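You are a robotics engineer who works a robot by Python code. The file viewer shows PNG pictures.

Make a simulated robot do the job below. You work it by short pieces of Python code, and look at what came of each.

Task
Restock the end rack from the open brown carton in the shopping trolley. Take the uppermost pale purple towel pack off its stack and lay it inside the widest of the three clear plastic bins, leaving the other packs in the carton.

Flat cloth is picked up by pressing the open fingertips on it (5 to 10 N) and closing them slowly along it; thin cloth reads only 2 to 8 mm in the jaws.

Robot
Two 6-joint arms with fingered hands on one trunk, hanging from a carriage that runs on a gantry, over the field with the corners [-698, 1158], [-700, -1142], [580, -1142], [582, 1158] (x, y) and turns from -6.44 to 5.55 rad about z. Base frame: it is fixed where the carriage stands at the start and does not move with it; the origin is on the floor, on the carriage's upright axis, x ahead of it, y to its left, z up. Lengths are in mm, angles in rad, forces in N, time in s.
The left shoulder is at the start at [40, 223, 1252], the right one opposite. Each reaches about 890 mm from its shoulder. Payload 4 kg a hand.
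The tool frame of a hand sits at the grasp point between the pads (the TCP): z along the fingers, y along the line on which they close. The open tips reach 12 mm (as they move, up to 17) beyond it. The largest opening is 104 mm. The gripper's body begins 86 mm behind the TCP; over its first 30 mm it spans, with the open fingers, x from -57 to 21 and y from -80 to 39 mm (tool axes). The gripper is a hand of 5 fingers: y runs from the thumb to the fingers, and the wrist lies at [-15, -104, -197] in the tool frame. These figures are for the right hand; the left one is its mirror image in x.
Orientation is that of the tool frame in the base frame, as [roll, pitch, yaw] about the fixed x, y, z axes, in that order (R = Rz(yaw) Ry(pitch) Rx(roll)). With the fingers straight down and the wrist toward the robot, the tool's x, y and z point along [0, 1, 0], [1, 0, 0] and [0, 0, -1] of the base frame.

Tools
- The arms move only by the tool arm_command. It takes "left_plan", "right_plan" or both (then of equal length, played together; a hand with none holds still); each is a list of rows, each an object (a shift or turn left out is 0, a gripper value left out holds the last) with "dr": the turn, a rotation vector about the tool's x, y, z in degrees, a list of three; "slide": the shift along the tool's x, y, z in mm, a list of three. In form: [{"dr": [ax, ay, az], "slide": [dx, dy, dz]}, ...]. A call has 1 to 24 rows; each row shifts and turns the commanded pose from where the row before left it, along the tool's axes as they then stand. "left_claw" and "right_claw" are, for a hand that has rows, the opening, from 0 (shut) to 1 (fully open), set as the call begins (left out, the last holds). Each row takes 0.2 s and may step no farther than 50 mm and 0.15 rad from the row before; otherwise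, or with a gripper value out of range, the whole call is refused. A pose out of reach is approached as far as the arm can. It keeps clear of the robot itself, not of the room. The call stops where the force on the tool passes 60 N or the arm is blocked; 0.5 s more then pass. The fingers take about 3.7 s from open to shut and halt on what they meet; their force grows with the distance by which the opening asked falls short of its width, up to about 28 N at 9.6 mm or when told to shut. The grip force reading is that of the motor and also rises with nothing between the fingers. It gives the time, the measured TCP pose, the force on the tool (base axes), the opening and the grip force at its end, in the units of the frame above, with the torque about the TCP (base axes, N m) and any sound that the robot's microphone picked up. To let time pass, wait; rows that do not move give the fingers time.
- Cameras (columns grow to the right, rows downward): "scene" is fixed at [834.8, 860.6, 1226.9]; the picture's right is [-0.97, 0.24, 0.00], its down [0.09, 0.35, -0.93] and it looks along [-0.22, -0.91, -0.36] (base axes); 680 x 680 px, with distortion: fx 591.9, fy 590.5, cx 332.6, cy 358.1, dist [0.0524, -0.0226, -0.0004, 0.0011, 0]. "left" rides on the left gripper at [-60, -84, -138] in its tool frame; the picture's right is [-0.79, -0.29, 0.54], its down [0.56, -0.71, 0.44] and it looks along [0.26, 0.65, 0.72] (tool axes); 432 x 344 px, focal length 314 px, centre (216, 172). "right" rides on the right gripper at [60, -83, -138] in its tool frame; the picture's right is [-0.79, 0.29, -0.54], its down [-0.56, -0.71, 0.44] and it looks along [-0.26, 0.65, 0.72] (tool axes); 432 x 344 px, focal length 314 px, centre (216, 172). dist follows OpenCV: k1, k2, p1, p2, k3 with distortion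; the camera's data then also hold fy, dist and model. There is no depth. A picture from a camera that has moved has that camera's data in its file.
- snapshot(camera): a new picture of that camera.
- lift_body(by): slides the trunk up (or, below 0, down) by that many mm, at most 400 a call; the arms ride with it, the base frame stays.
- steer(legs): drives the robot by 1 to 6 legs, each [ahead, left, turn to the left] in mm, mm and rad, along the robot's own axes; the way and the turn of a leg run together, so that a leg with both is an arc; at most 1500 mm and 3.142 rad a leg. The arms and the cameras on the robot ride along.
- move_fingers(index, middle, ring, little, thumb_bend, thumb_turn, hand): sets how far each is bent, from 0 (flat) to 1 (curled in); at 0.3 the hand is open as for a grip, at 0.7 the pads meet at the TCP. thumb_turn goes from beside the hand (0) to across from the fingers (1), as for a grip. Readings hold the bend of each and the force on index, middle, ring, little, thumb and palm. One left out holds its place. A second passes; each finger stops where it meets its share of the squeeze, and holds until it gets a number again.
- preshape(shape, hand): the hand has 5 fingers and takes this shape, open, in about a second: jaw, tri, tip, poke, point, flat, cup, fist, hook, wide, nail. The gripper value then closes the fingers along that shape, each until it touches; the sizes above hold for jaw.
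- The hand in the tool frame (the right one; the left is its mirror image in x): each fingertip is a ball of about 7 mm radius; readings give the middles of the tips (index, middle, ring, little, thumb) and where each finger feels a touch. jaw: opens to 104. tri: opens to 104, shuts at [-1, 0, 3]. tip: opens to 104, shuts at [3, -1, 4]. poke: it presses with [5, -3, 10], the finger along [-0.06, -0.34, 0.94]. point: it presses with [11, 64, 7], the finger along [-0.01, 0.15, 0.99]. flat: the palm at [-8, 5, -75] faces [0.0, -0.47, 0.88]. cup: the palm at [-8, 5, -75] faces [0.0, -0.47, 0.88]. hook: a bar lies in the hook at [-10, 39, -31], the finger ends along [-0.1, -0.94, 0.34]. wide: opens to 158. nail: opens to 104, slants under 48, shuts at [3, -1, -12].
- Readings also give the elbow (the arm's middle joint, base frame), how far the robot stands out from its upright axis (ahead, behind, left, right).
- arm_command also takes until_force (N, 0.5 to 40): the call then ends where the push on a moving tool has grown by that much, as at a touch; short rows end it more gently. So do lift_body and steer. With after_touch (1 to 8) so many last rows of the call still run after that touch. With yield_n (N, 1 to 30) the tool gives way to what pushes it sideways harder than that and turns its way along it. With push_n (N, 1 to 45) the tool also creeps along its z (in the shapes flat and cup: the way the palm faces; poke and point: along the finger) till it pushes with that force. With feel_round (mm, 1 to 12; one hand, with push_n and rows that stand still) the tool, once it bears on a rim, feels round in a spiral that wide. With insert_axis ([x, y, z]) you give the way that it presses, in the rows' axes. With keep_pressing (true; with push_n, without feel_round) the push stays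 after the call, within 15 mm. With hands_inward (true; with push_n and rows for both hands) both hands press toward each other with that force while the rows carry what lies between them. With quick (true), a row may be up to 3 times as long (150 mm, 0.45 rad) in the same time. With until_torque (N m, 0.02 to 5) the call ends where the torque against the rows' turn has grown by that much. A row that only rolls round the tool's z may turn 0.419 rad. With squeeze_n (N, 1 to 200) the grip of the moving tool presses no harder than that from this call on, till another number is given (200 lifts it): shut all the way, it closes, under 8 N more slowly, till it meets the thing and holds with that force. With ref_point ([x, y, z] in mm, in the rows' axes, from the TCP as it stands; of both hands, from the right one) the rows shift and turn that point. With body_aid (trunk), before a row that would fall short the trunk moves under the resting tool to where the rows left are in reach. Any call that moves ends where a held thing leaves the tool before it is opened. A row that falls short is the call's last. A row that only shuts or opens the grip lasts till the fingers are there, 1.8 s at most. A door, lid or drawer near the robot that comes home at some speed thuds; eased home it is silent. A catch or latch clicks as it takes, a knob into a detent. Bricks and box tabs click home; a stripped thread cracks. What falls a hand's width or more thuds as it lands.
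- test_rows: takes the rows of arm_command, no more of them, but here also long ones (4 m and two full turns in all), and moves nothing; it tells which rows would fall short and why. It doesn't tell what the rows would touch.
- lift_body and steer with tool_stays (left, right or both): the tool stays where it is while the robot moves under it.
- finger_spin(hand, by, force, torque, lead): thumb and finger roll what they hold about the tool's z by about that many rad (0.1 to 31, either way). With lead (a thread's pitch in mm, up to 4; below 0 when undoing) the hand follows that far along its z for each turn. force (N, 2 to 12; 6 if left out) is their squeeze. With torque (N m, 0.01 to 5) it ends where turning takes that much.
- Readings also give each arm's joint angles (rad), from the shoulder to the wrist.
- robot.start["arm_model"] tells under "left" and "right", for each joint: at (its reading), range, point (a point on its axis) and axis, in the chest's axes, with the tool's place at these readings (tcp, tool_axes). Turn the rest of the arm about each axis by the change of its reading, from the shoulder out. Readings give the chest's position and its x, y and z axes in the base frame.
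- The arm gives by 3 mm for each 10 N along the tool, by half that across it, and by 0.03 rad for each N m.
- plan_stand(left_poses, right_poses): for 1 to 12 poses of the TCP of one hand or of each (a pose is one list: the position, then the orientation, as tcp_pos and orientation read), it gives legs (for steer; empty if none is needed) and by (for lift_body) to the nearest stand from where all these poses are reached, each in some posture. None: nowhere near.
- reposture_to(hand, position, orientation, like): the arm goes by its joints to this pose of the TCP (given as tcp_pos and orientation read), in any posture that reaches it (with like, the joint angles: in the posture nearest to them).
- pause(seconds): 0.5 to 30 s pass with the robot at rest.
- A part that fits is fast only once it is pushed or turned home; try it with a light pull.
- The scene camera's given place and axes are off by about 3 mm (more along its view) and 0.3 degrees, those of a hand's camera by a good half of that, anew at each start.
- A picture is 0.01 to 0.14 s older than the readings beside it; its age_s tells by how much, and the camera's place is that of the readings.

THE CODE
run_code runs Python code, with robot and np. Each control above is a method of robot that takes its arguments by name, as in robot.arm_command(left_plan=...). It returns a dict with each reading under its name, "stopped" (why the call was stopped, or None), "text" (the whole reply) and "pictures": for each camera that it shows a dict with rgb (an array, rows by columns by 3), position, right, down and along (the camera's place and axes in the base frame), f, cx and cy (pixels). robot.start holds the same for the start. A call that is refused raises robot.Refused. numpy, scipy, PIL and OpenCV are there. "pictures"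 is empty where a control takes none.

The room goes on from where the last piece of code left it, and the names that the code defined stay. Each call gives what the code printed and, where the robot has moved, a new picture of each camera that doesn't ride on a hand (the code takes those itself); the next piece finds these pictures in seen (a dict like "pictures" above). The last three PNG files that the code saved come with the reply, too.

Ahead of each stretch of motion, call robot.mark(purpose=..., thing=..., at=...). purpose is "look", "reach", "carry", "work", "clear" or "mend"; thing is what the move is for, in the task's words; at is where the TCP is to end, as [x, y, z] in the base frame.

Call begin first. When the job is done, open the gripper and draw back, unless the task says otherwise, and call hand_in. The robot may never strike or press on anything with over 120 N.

Request:
begin()

```text
The code runs in /workdir/runs/start0.
time: 0.0
left_tcp_pos: [593.1, 425.3, 1173.1]
left_orientation: [-3.141, -0.001, 1.57]
left_force: [0.8, 0.5, -0.8]
left_ft_torque: [-0.01, 0.0, 0.0]
left_grip_width: 103.7
left_gripper_force: 0.1
left_shape: jaw
left_bend: [0.3, 0.3, 0.3, 0.3, 0.3, 0.98]
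left_finger forces: [0.0, 0.0, 0.0, 0.0, 0.1, 0.0]
left_fingertips: [[-11.0, 57.9, 2.6], [10.2, 58.7, 3.4], [31.3, 59.0, 0.1], [54.4, 55.5, -18.0], [0.7, -58.9, 2.3]]
left_joint angles: [0.997, 0.461, 0.0, 1.66, 0.476, -2.0, 0.044]
left_elbow: [312.2, 376.8, 1109.6]
right_tcp_pos: [298.7, -337.2, 1263.9]
right_orientation: [3.14, 0.0, 1.571]
right_force: [-0.6, 0.5, -0.2]
right_ft_torque: [0.03, 0.0, 0.0]
right_grip_width: 103.6
right_gripper_force: 0.0
right_shape: jaw
right_bend: [0.3, 0.3, 0.3, 0.3, 0.3, 0.98]
right_finger forces: [0.0, 0.0, 0.1, 0.0, 0.0, 0.0]
right_fingertips: [[10.5, 57.7, 3.3], [-10.1, 58.8, 3.7], [-30.5, 59.2, 0.6], [-55.5, 53.9, -18.3], [0.2, -58.6, 2.4]]
right_joint angles: [0.796, 1.742, 0.0, 2.222, -1.346, 1.588, -2.501]
right_elbow: [18.1, -563.6, 1311.9]
trunk travel left (down, up): [-425.0, 375.0]
robot x, y, heading: [-2.6, -0.7, 0.002]
stands out: [668.0, 94.0, 487.0, 637.0]
chest position: [0.2, -0.3, 1253.6]
chest axes: [[1.0, 0.0, 0.0], [0.0, 1.0, 0.0], [0.0, 0.0, 1.0]]
at 0 s; pictures: scene
```

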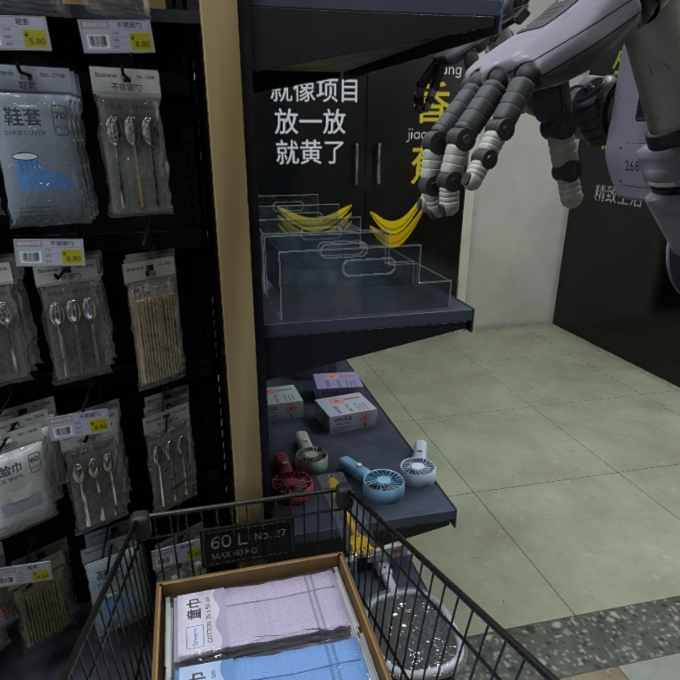

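```python
from PIL import Image
import json
print(robot.start.keys())
print(robot.start['arm_model'])
P={}
for c in ['scene','left','right']:
    r=robot.snapshot(camera=c)
    p=r['pictures'][c]; P[c]=p
    print(c,{k:v for k,v in p.items() if k!='rgb'})
    im=Image.fromarray(p['rgb']); im=im.resize((im.width*2,im.height*2),Image.LANCZOS); im.save(f'{c}0.png')
```

```text
dict_keys(['stopped', 'text', 'time', 'left_tcp_pos', 'left_orientation', 'left_force', 'left_ft_torque', 'left_grip_width', 'left_gripper_force', 'left_shape', 'left_bend', 'left_finger forces', 'left_fingertips', 'left_joint angles', 'left_elbow', 'right_tcp_pos', 'right_orientation', 'right_force', 'right_ft_torque', 'right_grip_width', 'right_gripper_force', 'right_shape', 'right_bend', 'right_finger forces', 'right_fingertips', 'right_joint angles', 'right_elbow', 'trunk travel left (down, up)', 'robot x, y, heading', 'stands out', 'chest position', 'chest axes', 'pictures', 'arm_model'])
{'left': {'at': [0.99588, 0.46077, 0.0, 1.65981, 0.47717, -2.00032, 0.04363], 'range': [[-1.15192, 2.96706], [-0.40143, 2.56563], [0.0, 0.0], [0.03491, 2.51327], [-2.86234, 2.86234], [-2.00713, 2.00713], [-3.00197, 3.00197]], 'point': [[40.0, 152.4, 0.0], [40.0, 223.0, 0.0], [117.6, 268.9, -50.3], [315.1, 376.0, -142.2], [386.2, 385.5, -67.7], [488.1, 439.7, 118.6], [521.2, 439.7, 74.7]], 'axis': [[0.0, -1.0, 0.0], [0.5438, 0.0, 0.8392], [0.0, 0.0, 0.0], [0.3731, -0.8957, -0.2418], [-0.4748, 0.0396, -0.8792], [-0.0347, -0.9991, -0.0262], [-0.6019, -0.0001, 0.7986]], 'slides': [False, False, False, False, False, False, False], 'tcp': [592.5, 424.7, -78.7], 'tool_axes': [[-0.0001, 1.0, 0.0], [1.0, 0.0001, 0.0001], [0.0001, 0.0, -1.0]]}, 'right': {'at': [0.7957, 1.74097, 0.0, 2.2218, -1.3453, 1.5879, -2.50123], 'range':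 [[-1.15192, 2.96706], [-0.40143, 2.56563], [0.0, 0.0], [0.03491, 2.51327], [-2.86234, 2.86234], [-2.00713, 2.00713], [-3.00197, 3.00197]], 'point': [[40.0, -152.3, 0.0], [40.0, -223.0, 0.0], [27.5, -324.7, 12.3], [19.5, -562.1, 62.4], [91.7, -526.8, 127.5], [194.2, -351.2, 209.2], [227.3, -351.2, 165.3]], 'axis': [[0.0, -1.0, 0.0], [-0.6998, 0.0, -0.7143], [0.0, 0.0, 0.0], [-0.704, 0.1694, 0.6897], [0.63, 0.5973, 0.4963], [-0.477, 0.802, -0.3596], [0.602, 0.0, -0.7985]], 'slides': [False, False, False, False, False, False, False], 'tcp': [298.7, -336.2, 12.0], 'tool_axes': [[0.0002, 1.0, 0.0001], [1.0, -0.0002, 0.0002], [0.0002, 0.0001, -1.0]]}}
scene {'position': array([ 834.8,  860.6, 1226.9]), 'right': array([-0.971 ,  0.2392,  0.    ]), 'down': array([ 0.0853,  0.3461, -0.9343]), 'along': array([-0.2235, -0.9072, -0.3564]), 'f': 591.9, 'cx': 332.6, 'cy': 358.1, 'fy': 590.5, 'dist': array([ 0.0524, -0.0226, -0.0004,  0.0011,  0.    ]), 'model': 'radial', 'age_s': 0.075}
left {'position': array([ 508.3,  364.2, 1313.9]), 'right': array([-0.2882, -0.7878, -0.5444]), 'down': array([-0.7066,  0.5586, -0.4343]), 'along': array([ 0.6462,  0.2596, -0.7177]), 'f': 313.8, 'cx': 216.0, 'cy': 172.0, 'age_s': 0.036}
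right {'position': array([ 215.4, -276.5, 1402. ]), 'right': array([ 0.2896, -0.7879,  0.5435]), 'down': array([-0.7062, -0.5592, -0.4342]), 'along': array([ 0.646 , -0.258 , -0.7184]), 'f': 313.8, 'cx': 216.0, 'cy': 172.0, 'age_s': 0.032}
at 0 s; pictures: scene0.png, left0.png, right0.png
```

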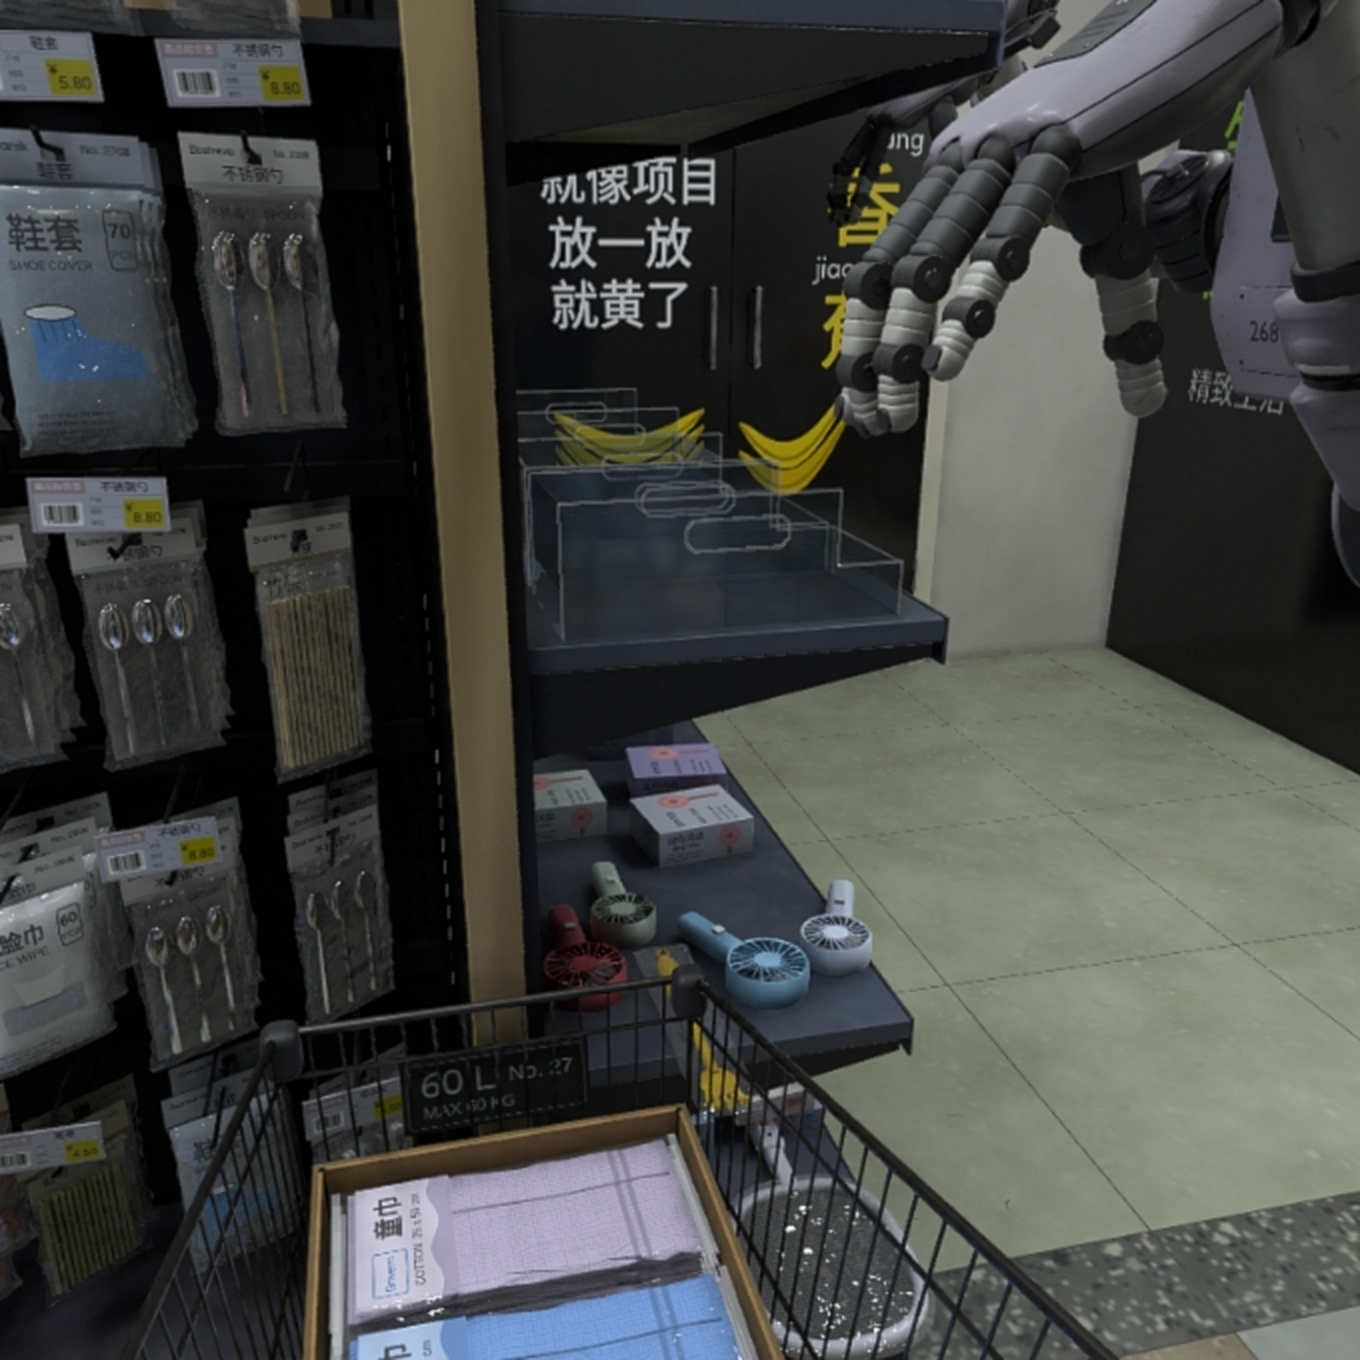

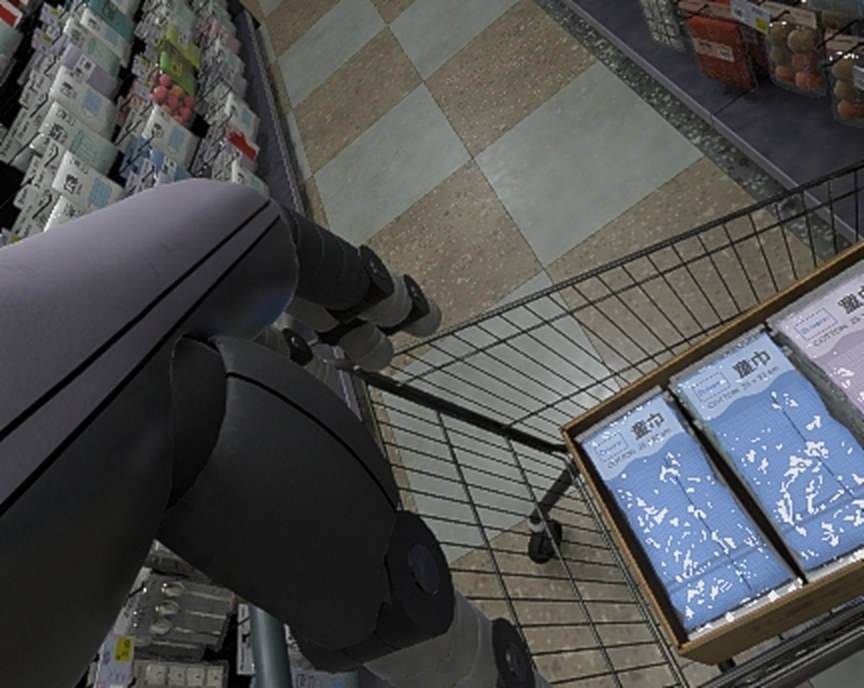

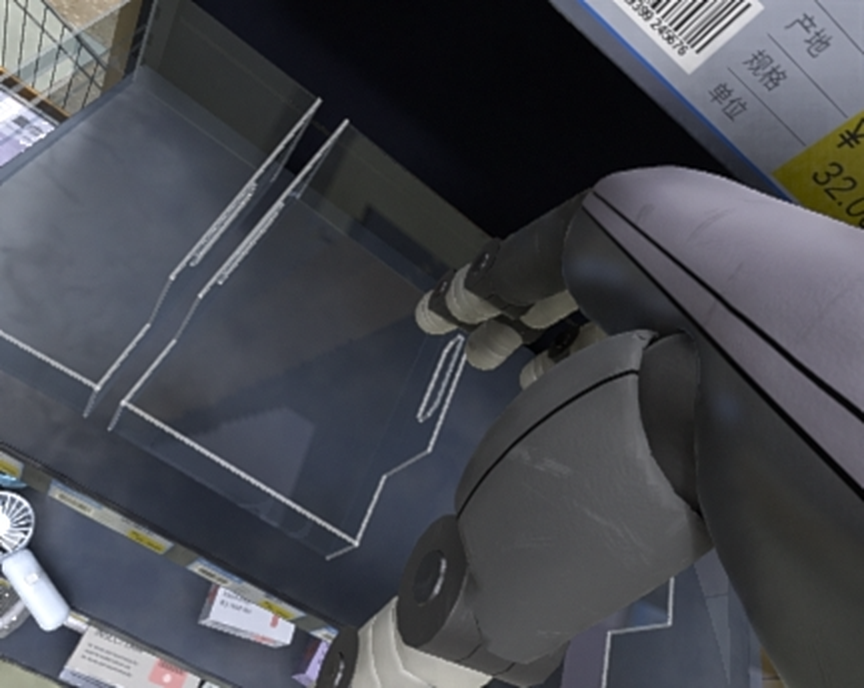

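```python
import cv2
from PIL import ImageDraw
from scipy.spatial.transform import Rotation as Rot
def ray(p,u,v):
    if 'dist' in p:
        K=np.array([[p['f'],0,p['cx']],[0,p['fy'],p['cy']],[0,0,1.]])
        x,y=cv2.undistortPoints(np.array([[[u,v]]],float),K,np.array(p['dist']))[0,0]
    else:
        x=(u-p['cx'])/p['f']; y=(v-p['cy'])/p['f']
    d=np.array(p['along'])+x*np.array(p['right'])+y*np.array(p['down'])
    return np.array(p['position'],float), d/np.linalg.norm(d)
def proj(p,X):
    X=np.atleast_2d(np.array(X,float))-np.array(p['position'])
    c=np.stack([X@p['right'],X@p['down'],X@p['along']],1)
    if 'dist' in p:
        K=np.array([[p['f'],0,p['cx']],[0,p['fy'],p['cy']],[0,0,1.]])
        return cv2.projectPoints(c,np.zeros(3),np.zeros(3),K,np.array(p['dist']))[0][:,0]
    return np.stack([p['cx']+p['f']*c[:,0]/c[:,2],p['cy']+p['f']*c[:,1]/c[:,2]],1)
def onpl(p,u,v,val,ax=2):
    o,d=ray(p,u,v); return o+d*(val-o[ax])/d[ax]
def tri(*obs):
    A=np.zeros((3,3));b=np.zeros(3);rs=[]
    for p,u,v in obs:
        o,d=ray(p,u,v);M=np.eye(3)-np.outer(d,d);A+=M;b+=M@o;rs.append((o,M))
    X=np.linalg.solve(A,b)
    return X.round(1),[round(float(np.linalg.norm(M@(X-o))),1) for o,M in rs]
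def crop(p,box,s,name,gain=1.0,gamma=1.0,step=20,pts=None,lines=None):
    a=p['rgb'].astype(float)/255
    a=np.clip((a*gain)**gamma,0,1)
    im=Image.fromarray((a*255).astype(np.uint8)).crop(box)
    im=im.resize((int(im.width*s),int(im.height*s)),Image.BICUBIC)
    d=ImageDraw.Draw(im)
    f=lambda u,v:((u+.5-box[0])*s,(v+.5-box[1])*s)
    if step:
        for u in range((box[0]//step+1)*step,box[2],step):
            x=f(u,0)[0]; d.line([(x,0),(x,8)],fill='yellow'); d.text((x+2,8),str(u),fill='yellow')
        for v in range((box[1]//step+1)*step,box[3],step):
            y=f(0,v)[1]; d.line([(0,y),(8,y)],fill='yellow'); d.text((10,y-4),str(v),fill='yellow')
    if pts is not None:
        for q in proj(p,pts):
            x,y=f(*q); d.ellipse([x-3,y-3,x+3,y+3],outline='red')
    if lines is not None:
        for L in lines:
            L=np.array(L,float); Q=np.concatenate([np.linspace(L[i],L[i+1],10) for i in range(len(L)-1)])
            d.line([f(*q) for q in proj(p,Q)],fill='red',width=1)
    im.save(name)
def avg(c,n=6):
    ps=[robot.snapshot(camera=c)['pictures'][c] for i in range(n)]
    p=dict(ps[-1]); p['rgb']=np.mean([q['rgb'].astype(float) for q in ps],0).round().astype(np.uint8); return p
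S0=avg('scene');L0=avg('left');R0=avg('right')
crop(S0,(240,170,490,360),5,'a.png',gamma=0.7)
crop(S0,(130,520,410,680),5,'b.png')
crop(L0,(260,100,432,344),5,'c.png')
```

```text
at 0 s; pictures: a.png, b.png, c.png
```

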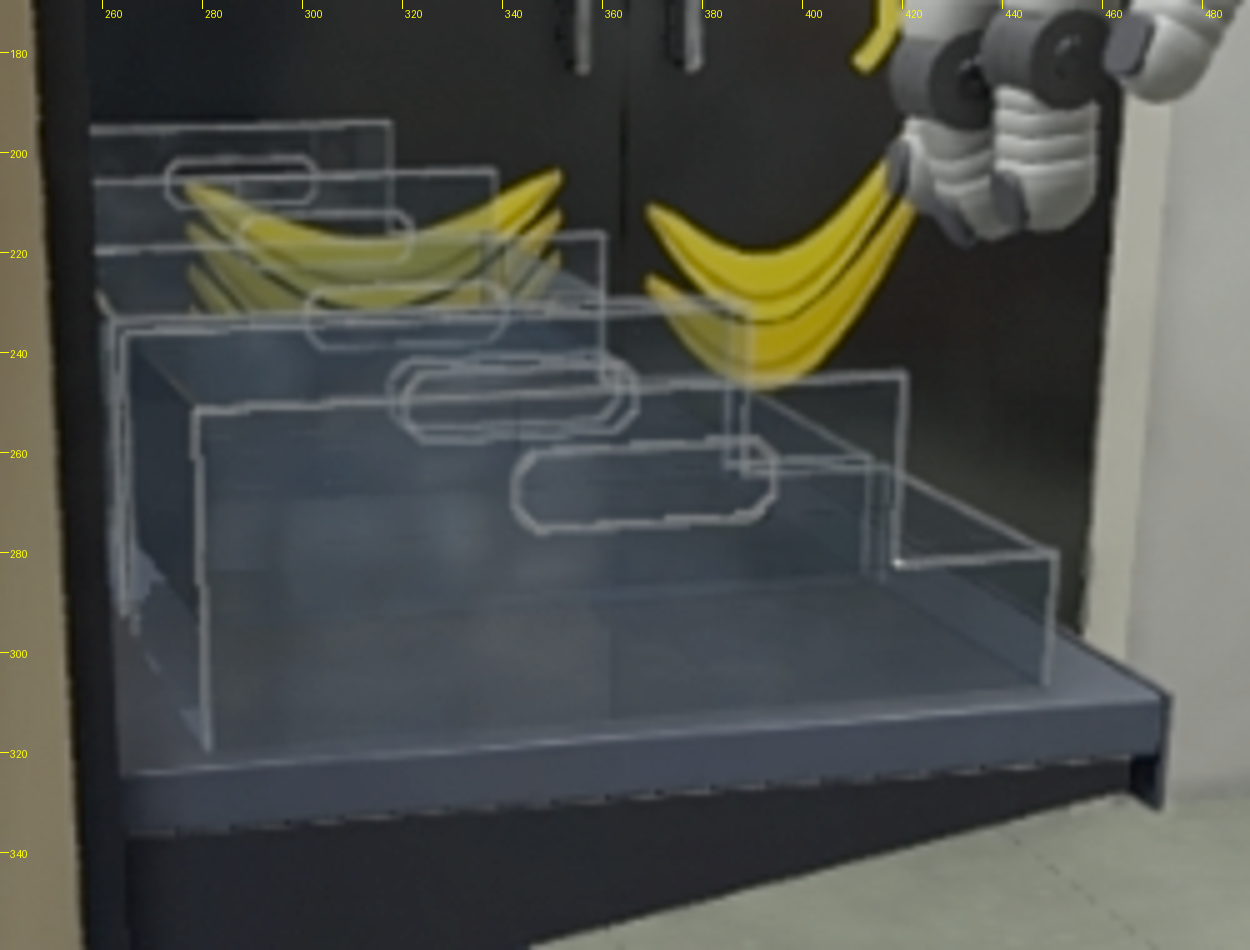

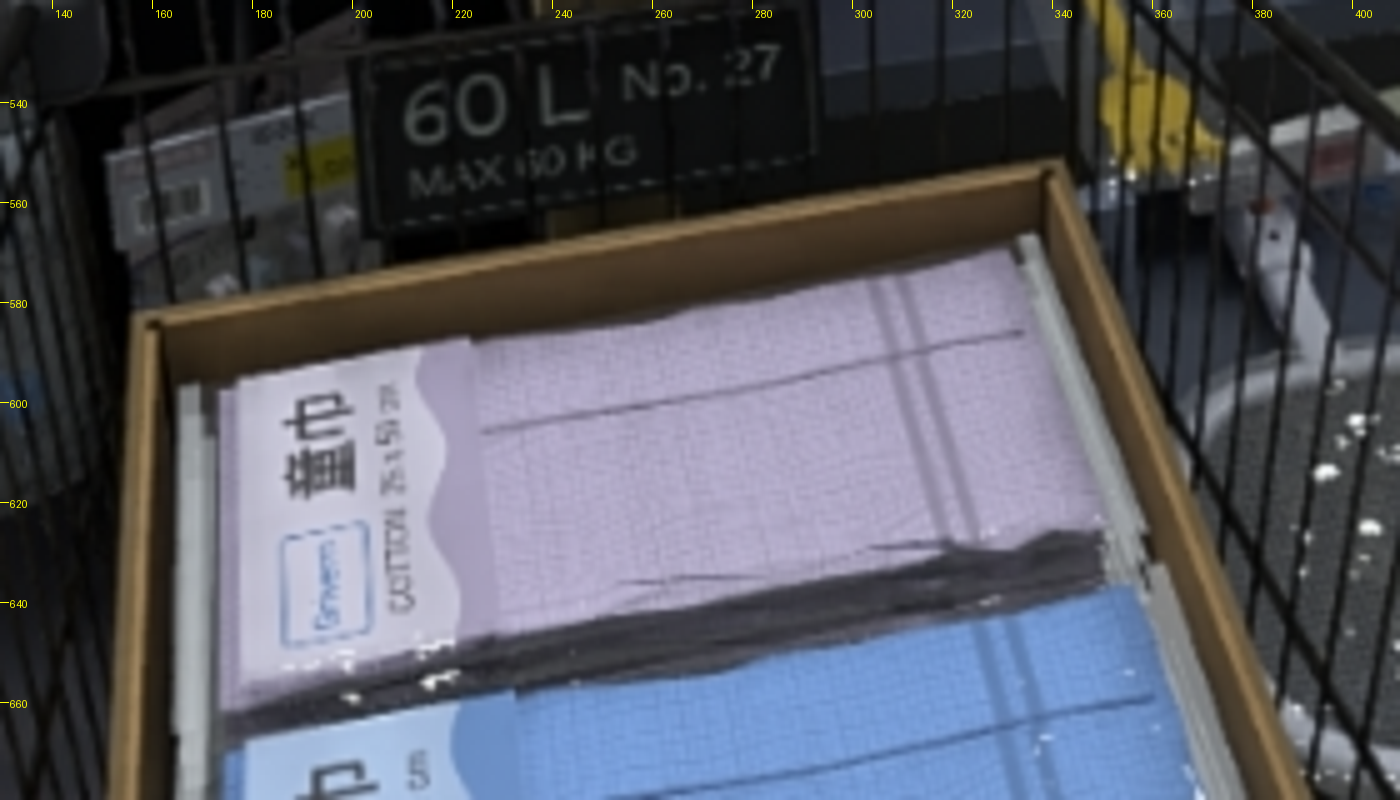

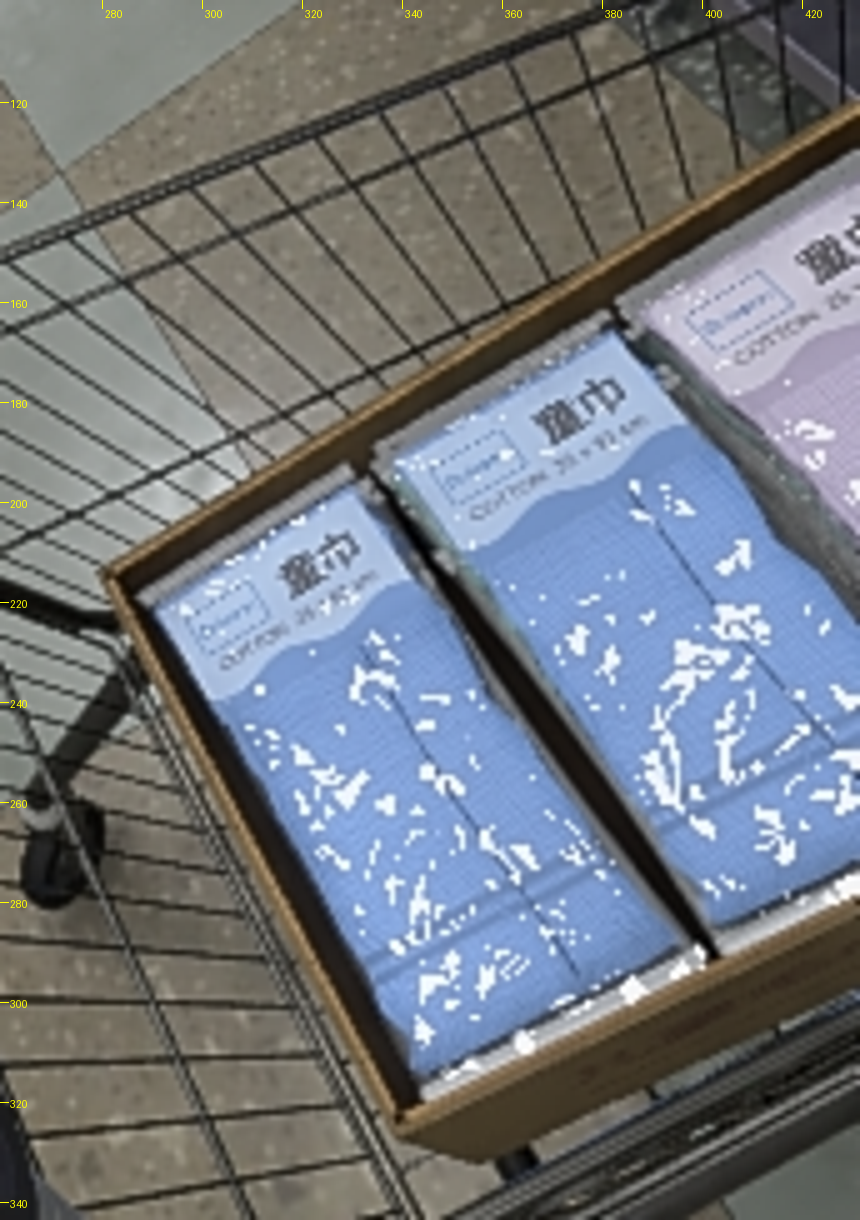

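```python
crop(R0,(0,0,250,300),4.5,'a.png',gamma=0.7)
crop(R0,(230,200,432,344),5,'b.png',gamma=0.6)
crop(L0,(360,110,432,230),10,'c.png',step=10)
# logo corners
print(tri((S0,185.5,648.2),(L0,396.2,162.2)))
print(tri((S0,186,626.5),(L0,412.2,153)))
print(tri((S0,202.5,623.5),(L0,418,160.5)))
print(tri((S0,203.7,645.5),(L0,401.8,170)))
print('blue corner',tri((S0,178.5,667.5),(L0,381.5,165.5)), tri((S0,232,657.5),(L0,398,184)))
```

```text
(array([880.1, 208.6, 564.3]), [1.1, 1.1])
(array([879.2, 169.7, 564. ]), [1.0, 1.0])
(array([855.7, 172.9, 566.3]), [1.6, 1.6])
(array([855.8, 211.8, 565.8]), [1.3, 1.3])
blue corner (array([890.3, 238.5, 566. ]), [0.2, 0.2]) (array([824.1, 241.9, 571.4]), [4.0, 4.0])
at 0 s; pictures: a.png, b.png, c.png
```

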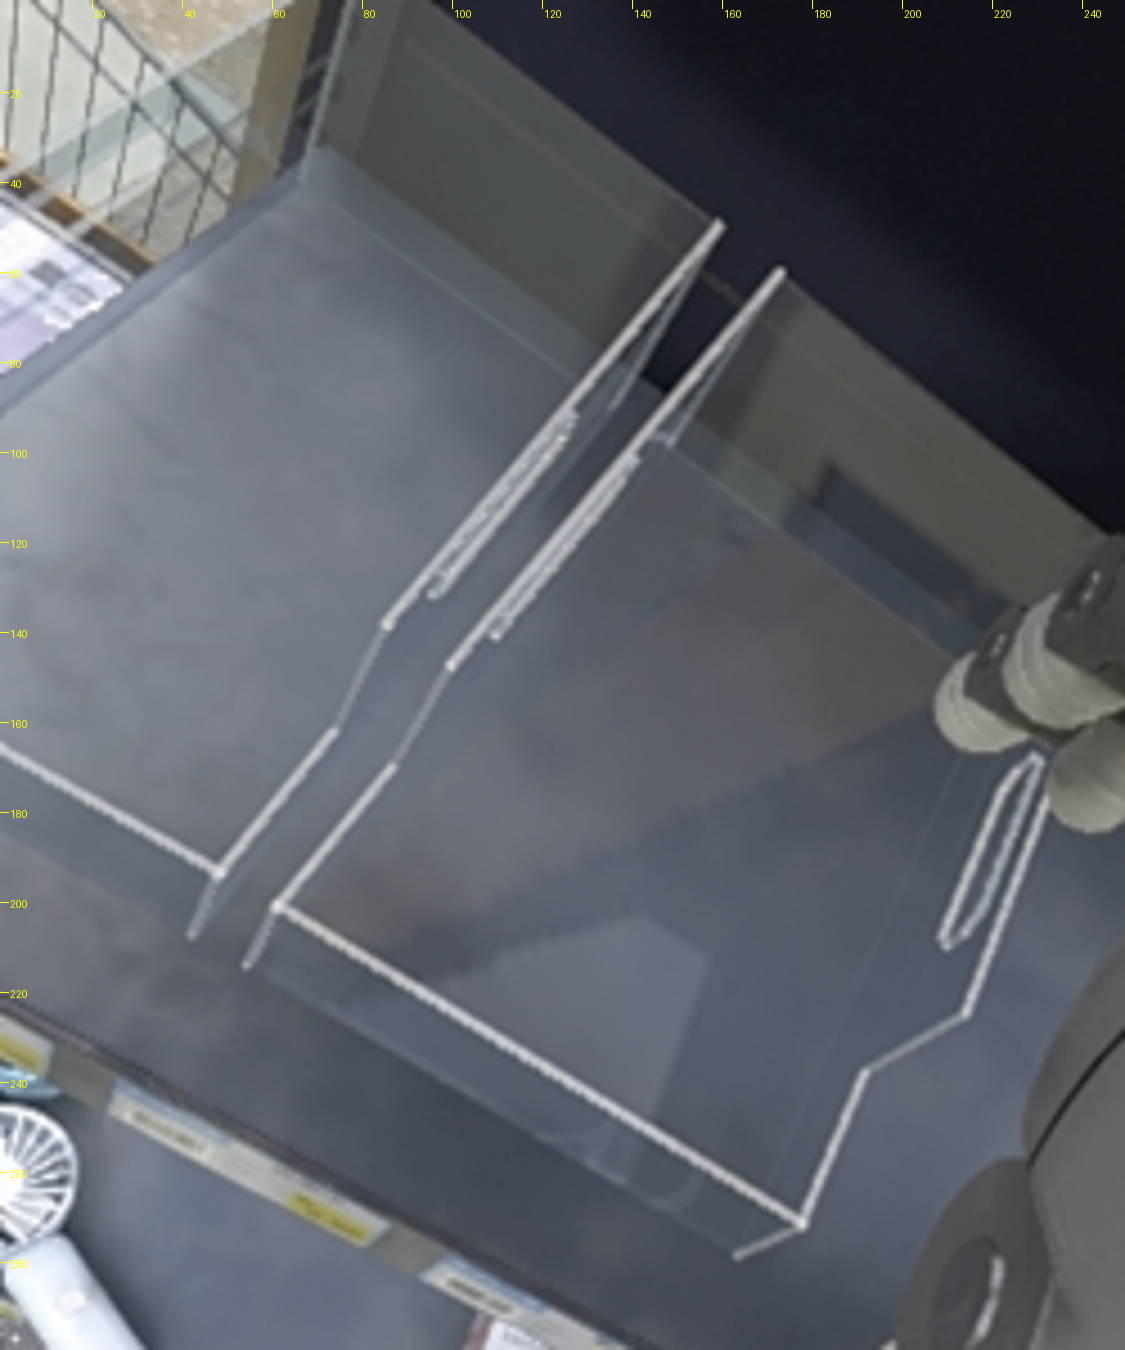

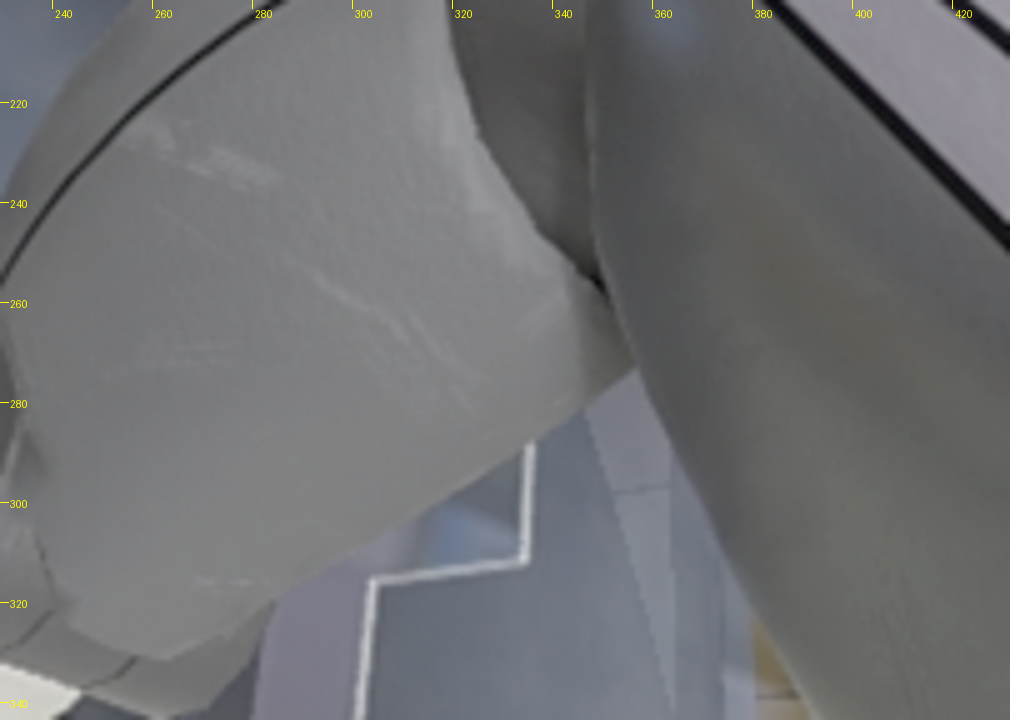

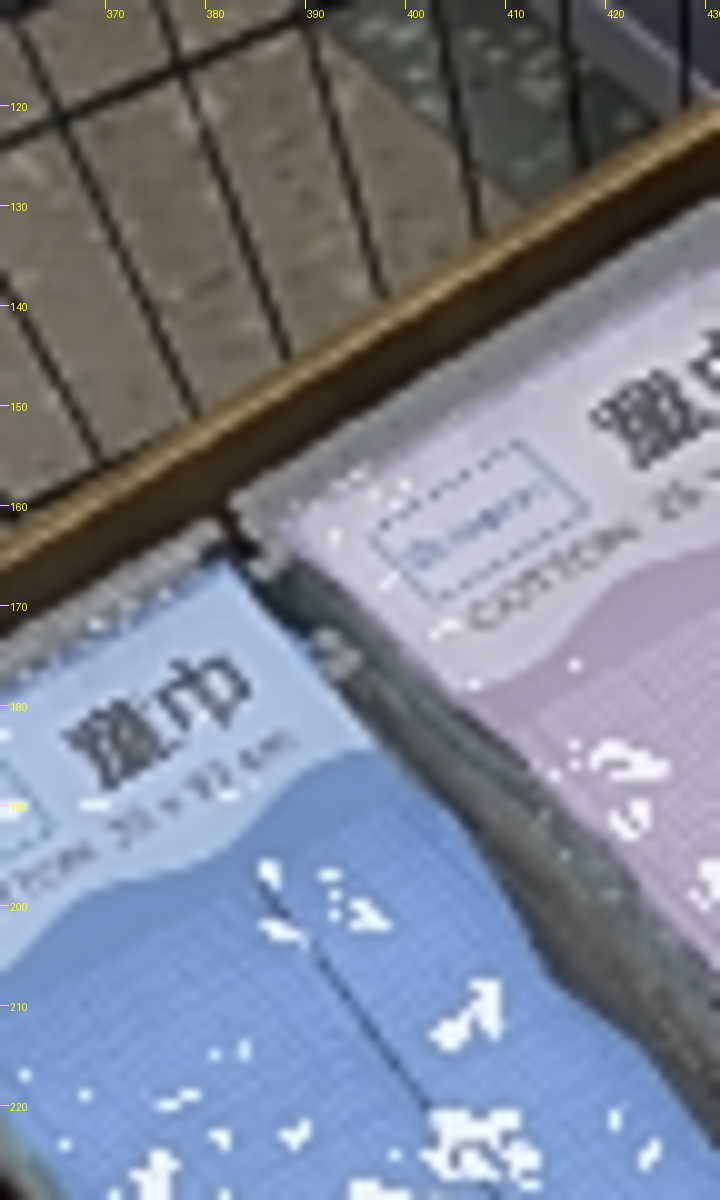

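```python
for n,a,b in [('1R toprear',(264.5,236.3),(159.5,49)),('1R topfront',(389.5,231.5),(85.3,138.3)),('1R step',(388.5,264),(74,161.5)),('1R fronttop',(417.5,263),(48,193.5)),('1R bottom',(416,285.5),(42,207.5)),
 ('2L toprear',(261.5,234),(173,59.5)),('2L topfront',(385.5,229.5),(99.5,147.3)),('2L step',(385,262),(87,169.7)),('2L ft',(413,261),(61,200.7)),
 ('2R tf',(360.5,216),(214,224.8)),('3L? tf',(338.5,203.5),(334.5,311.5)),('3R? tf',(317.5,194),(334.5,311.5)),('1L rear bottom',(281,319),(66.5,39.5))]:
    print(n,tri((S0,*a),(R0,*b)))
```

```text
1R toprear (array([ 694.4, -220.3, 1048.9]), [1.9, 1.9])
1R topfront (array([ 453.9, -225.7, 1048.4]), [1.6, 1.6])
1R step (array([ 453.3, -225.7,  985.7]), [1.8, 1.8])
1R fronttop (array([ 393.8, -226.4,  985. ]), [0.8, 0.8])
1R bottom (array([ 392.9, -227.2,  939. ]), [1.9, 1.9])
2L toprear (array([ 695.9, -248.8, 1048.4]), [2.2, 2.2])
2L topfront (array([ 454.6, -245.9, 1048.9]), [2.2, 2.2])
2L step (array([ 453.5, -246.1,  985.5]), [1.9, 1.9])
2L ft (array([ 395.2, -244.7,  985.1]), [1.8, 1.8])
2R tf (array([ 450.6, -431.4, 1050.6]), [2.6, 2.6])
3L? tf (array([ 437.8, -679.3, 1050.6]), [2.5, 2.5])
3R? tf (array([ 467.4, -703.6, 1053.7]), [30.5, 30.5])
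1L rear bottom (array([691.3, -69.5, 936.9]), [2.7, 2.7])
at 0 s; pictures: none, as the robot has not moved
```

```python
for n,a,z in [('1L tr',(279,251.5),1047),('1L tf',(420.5,244),1047),('1L step',(419,282),984),('1L ft',(450.5,280),984),('1L fb',(448.5,306),937),('1L rb',(281,319),937),
 ('1R tr',(264.5,236.3),1047),('1R tf',(389.5,231.5),1047),('2L tf',(385.5,229.5),1047),('2R tf',(360.5,216),1047),('3L',(338.5,203.5),1047),('3R',(317.5,194),1047),('shelf corner',(473,308.5),935),('shelf rear',(263.5,324.5),935)]:
    print(n,onpl(S0,*a,z).round(0), onpl(S0,*a,z+3).round(0), onpl(S0,*a,454,0).round(0))
crop(S0,(250,180,400,300),9,'a.png',gamma=0.6,step=10)
crop(S0,(200,0,520,130),4,'b.png',gamma=0.5)
crop(R0,(200,0,432,200),5,'c.png',gamma=0.5)
```

```text
1L tr [ 690.  -87. 1047.] [ 693.  -72. 1050.] [  454. -1638.   753.]
1L tf [ 444.  -96. 1047.] [ 450.  -80. 1050.] [ 454.  -71. 1052.]
1L step [448. -82. 984.] [453. -70. 987.] [454. -68. 987.]
1L ft [390. -82. 984.] [395. -70. 987.] [ 454.   54. 1019.]
1L fb [390. -81. 937.] [395. -72. 940.] [454.  54. 979.]
1L rb [693. -75. 937.] [694. -66. 940.] [  454. -1645.   451.]
1R tr [ 693. -241. 1047.] [ 695. -223. 1050.] [  454. -2095.   744.]
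1R tf [ 451. -239. 1047.] [ 457. -221. 1050.] [ 454. -230. 1049.]
2L tf [ 450. -265. 1047.] [ 456. -246. 1050.] [ 454. -254. 1049.]
2R tf [ 441. -470. 1047.] [ 448. -448. 1050.] [ 454. -427. 1053.]
3L [ 427. -728. 1047.] [ 434. -701. 1050.] [ 454. -624. 1059.]
3R [ 426. -995. 1047.] [ 433. -964. 1050.] [ 454. -868. 1059.]
shelf corner [352. -62. 935.] [357. -53. 938.] [454. 132. 997.]
shelf rear [724. -58. 935.] [725. -49. 938.] [  454. -2300.   223.]
at 0 s; pictures: a.png, b.png, c.png
```

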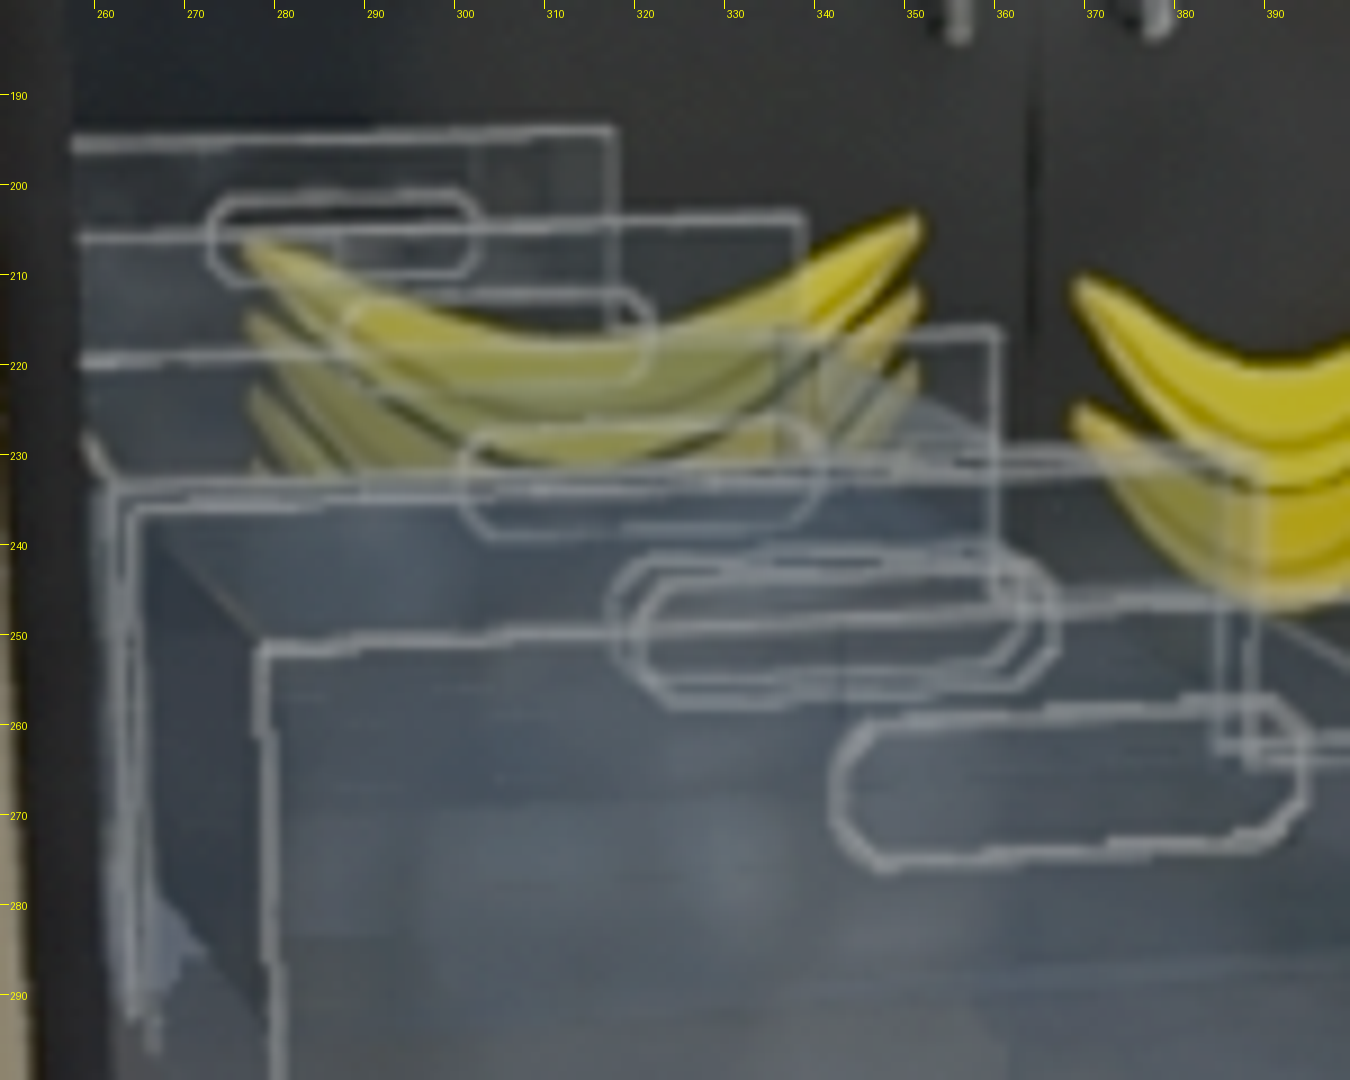

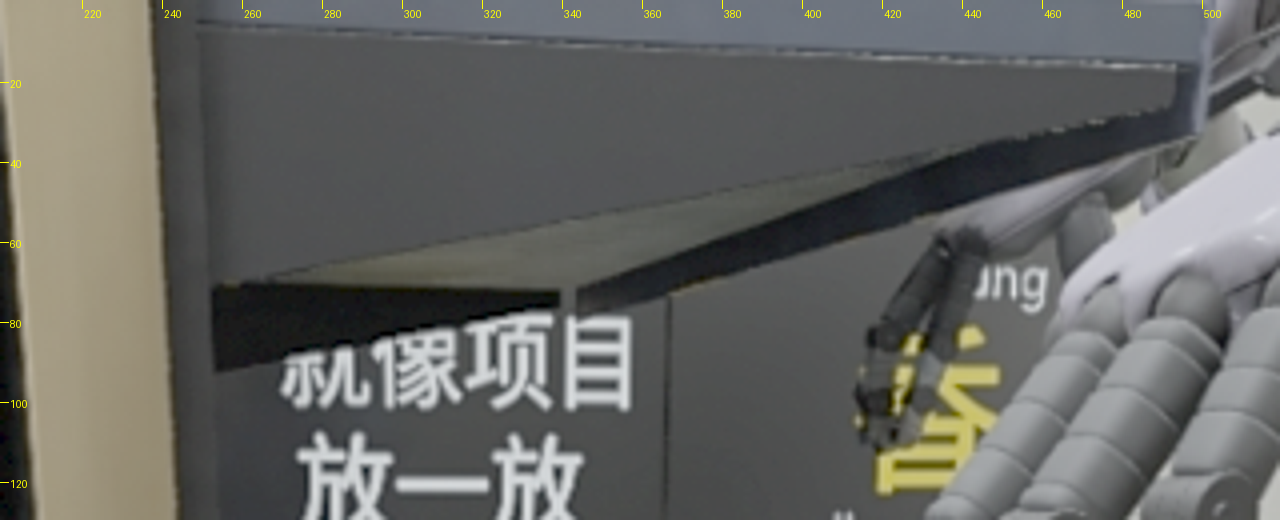

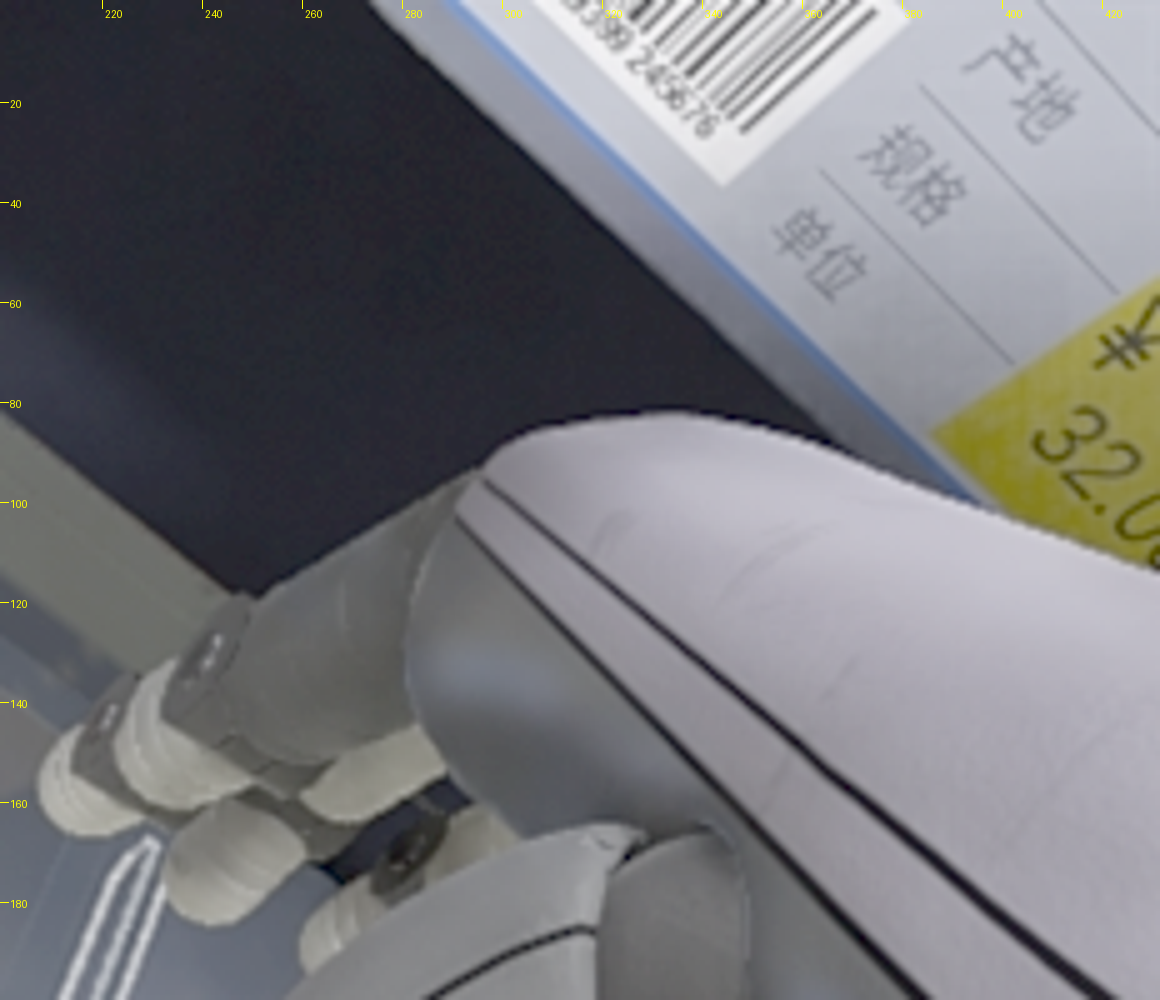

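```python
for n,a in [('pack far label',(173,597.5)),('far mid',(223.5,587)),('far end',(332,569.5)),('near end',(350,625)),('near mid',(229,646.5)),('near label',(173.5,661)),('flapL far',(165.5,596.5)),('flapR far',(336.5,566.5)),('flapR near',(358.5,626)),('blue far label',(178.5,667.5)),('blue far mid',(232,657.5)),('blue far end',(356,636))]:
    print(n,onpl(S0,*a,565).round(0),onpl(S0,*a,558).round(0))
for z in [570,580,590,600]:
    print(z,'S',[onpl(S0,*a,z).round(0)[:2] for a in [(156,582),(341,551),(151,679),(389,679)]],'L',[onpl(L0,*a,z).round(0)[:2] for a in [(279.5,213.5),(431,119.5),(338.5,326),(431,281)]])
print('trolley')
for z in [700,740,780,820,860]:
    print(z,'S',[onpl(S0,*a,z).round(0)[:2] for a in [(139,517),(344,488),(66,679),(556,679)]],'L',[onpl(L0,*a,z).round(0)[:2] for a in [(260,151),(385,101),(431,81),(180,183)]])
print('shelf end',onpl(R0,346,280,937),onpl(R0,364,338,937))
print('upper shelf',[onpl(S0,*a,-50,1).round(0) for a in [(500,32),(493,15),(249,5),(253,70)]], onpl(S0,343.5,78,355,0))
print([onpl(R0,*a,355,0).round(0) for a in [(273,0),(365,88)]])
# top view rectification
def topview(p,z,x0,x1,y0,y1,s=3,name='a.png',gamma=1.0,marks=None):
    ys=np.arange(y1,y0,-1/s); xs=np.arange(x1,x0,-1/s)
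    Y,X=np.meshgrid(ys,xs); Q=proj(p,np.stack([X.ravel(),Y.ravel(),np.full(X.size,z)],1)).reshape(X.shape+(2,)).astype(np.float32)
    a=cv2.remap(p['rgb'],Q[...,0],Q[...,1],cv2.INTER_CUBIC); a=((a/255.)**gamma*255).astype(np.uint8)
    im=Image.fromarray(a); d=ImageDraw.Draw(im)
    for y in range(int(np.ceil(y0/20))*20,int(y1),20):
        d.line([((y1-y)*s,0),((y1-y)*s,10)],fill='yellow'); d.text(((y1-y)*s+2,10),str(y),fill='yellow')
    for x in range(int(np.ceil(x0/20))*20,int(x1),20):
        d.line([(0,(x1-x)*s),(10,(x1-x)*s)],fill='yellow'); d.text((12,(x1-x)*s-4),str(x),fill='yellow')
    if marks is not None:
        for m in marks:
            r=7*s; d.ellipse([(y1-m[1])*s-r,(x1-m[0])*s-r,(y1-m[1])*s+r,(x1-m[0])*s+r],outline='red')
    im.save(name)
topview(S0,565,600,950,40,340,name='a.png'); topview(L0,565,600,950,120,540,name='b.png')
```

```text
pack far label [898. 108. 565.] [899. 100. 558.]
far mid [823. 104. 565.] [823.  96. 558.]
far end [650. 107. 565.] [648.  99. 558.]
near end [653. 224. 565.] [651. 217. 558.]
near mid [823. 220. 565.] [823. 213. 558.]
near label [897. 226. 565.] [897. 219. 558.]
flapL far [909. 103. 565.] [910.  95. 558.]
flapR far [642. 102. 565.] [639.  94. 558.]
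flapR near [641. 229. 565.] [639. 222. 558.]
blue far label [890. 238. 565.] [891. 231. 558.]
blue far mid [821. 239. 565.] [821. 233. 558.]
blue far end [650. 245. 565.] [648. 238. 558.]
570 S [array([924.,  73.]), array([626.,  73.]), array([924., 251.]), array([629., 325.])] L [array([924., 510.]), array([923.,  91.]), array([630., 511.]), array([630., 313.])]
580 S [array([922.,  85.]), array([630.,  85.]), array([922., 261.]), array([632., 333.])] L [array([918., 508.]), array([917.,  95.]), array([628., 509.]), array([628., 313.])]
590 S [array([921.,  97.]), array([633.,  97.]), array([921., 270.]), array([635., 341.])] L [array([913., 507.]), array([911.,  99.]), array([627., 507.]), array([627., 314.])]
600 S [array([920., 109.]), array([636., 109.]), array([920., 279.]), array([638., 350.])] L [array([907., 505.]), array([906., 102.]), array([625., 505.]), array([625., 315.])]
trolley
700 S [array([935.,  85.]), array([625.,  85.]), array([990., 350.]), array([504., 470.])] L [array([1032.,  454.]), array([946., 168.]), array([924.,  83.]), array([1108.,  703.])]
740 S [array([927., 144.]), array([641., 144.]), array([978., 389.]), array([529., 500.])] L [array([998., 448.]), array([918., 181.]), array([897., 101.]), array([1069.,  681.])]
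780 S [array([919., 202.]), array([657., 203.]), array([966., 428.]), array([554., 529.])] L [array([964., 442.]), array([889., 194.]), array([870., 120.]), array([1029.,  658.])]
820 S [array([912., 261.]), array([673., 262.]), array([955., 466.]), array([579., 559.])] L [array([930., 436.]), array([861., 207.]), array([843., 138.]), array([990., 636.])]
860 S [array([904., 320.]), array([689., 320.]), array([943., 505.]), array([604., 589.])] L [array([896., 431.]), array([832., 219.]), array([816., 156.]), array([951., 614.])]
shelf end [ 593.7526779  -838.59028875  937.        ] [ 490.33535819 -898.56924561  937.        ]
upper shelf [array([ 357.,  -50., 1360.]), array([ 371.,  -50., 1381.]), array([ 725.,  -50., 1381.]), array([ 723.,  -50., 1304.])] [ 355.         -958.48938691 1366.81159361]
[array([ 355., -289., 1353.]), array([ 355., -346., 1353.])]
at 0 s; pictures: a.png, b.png
```

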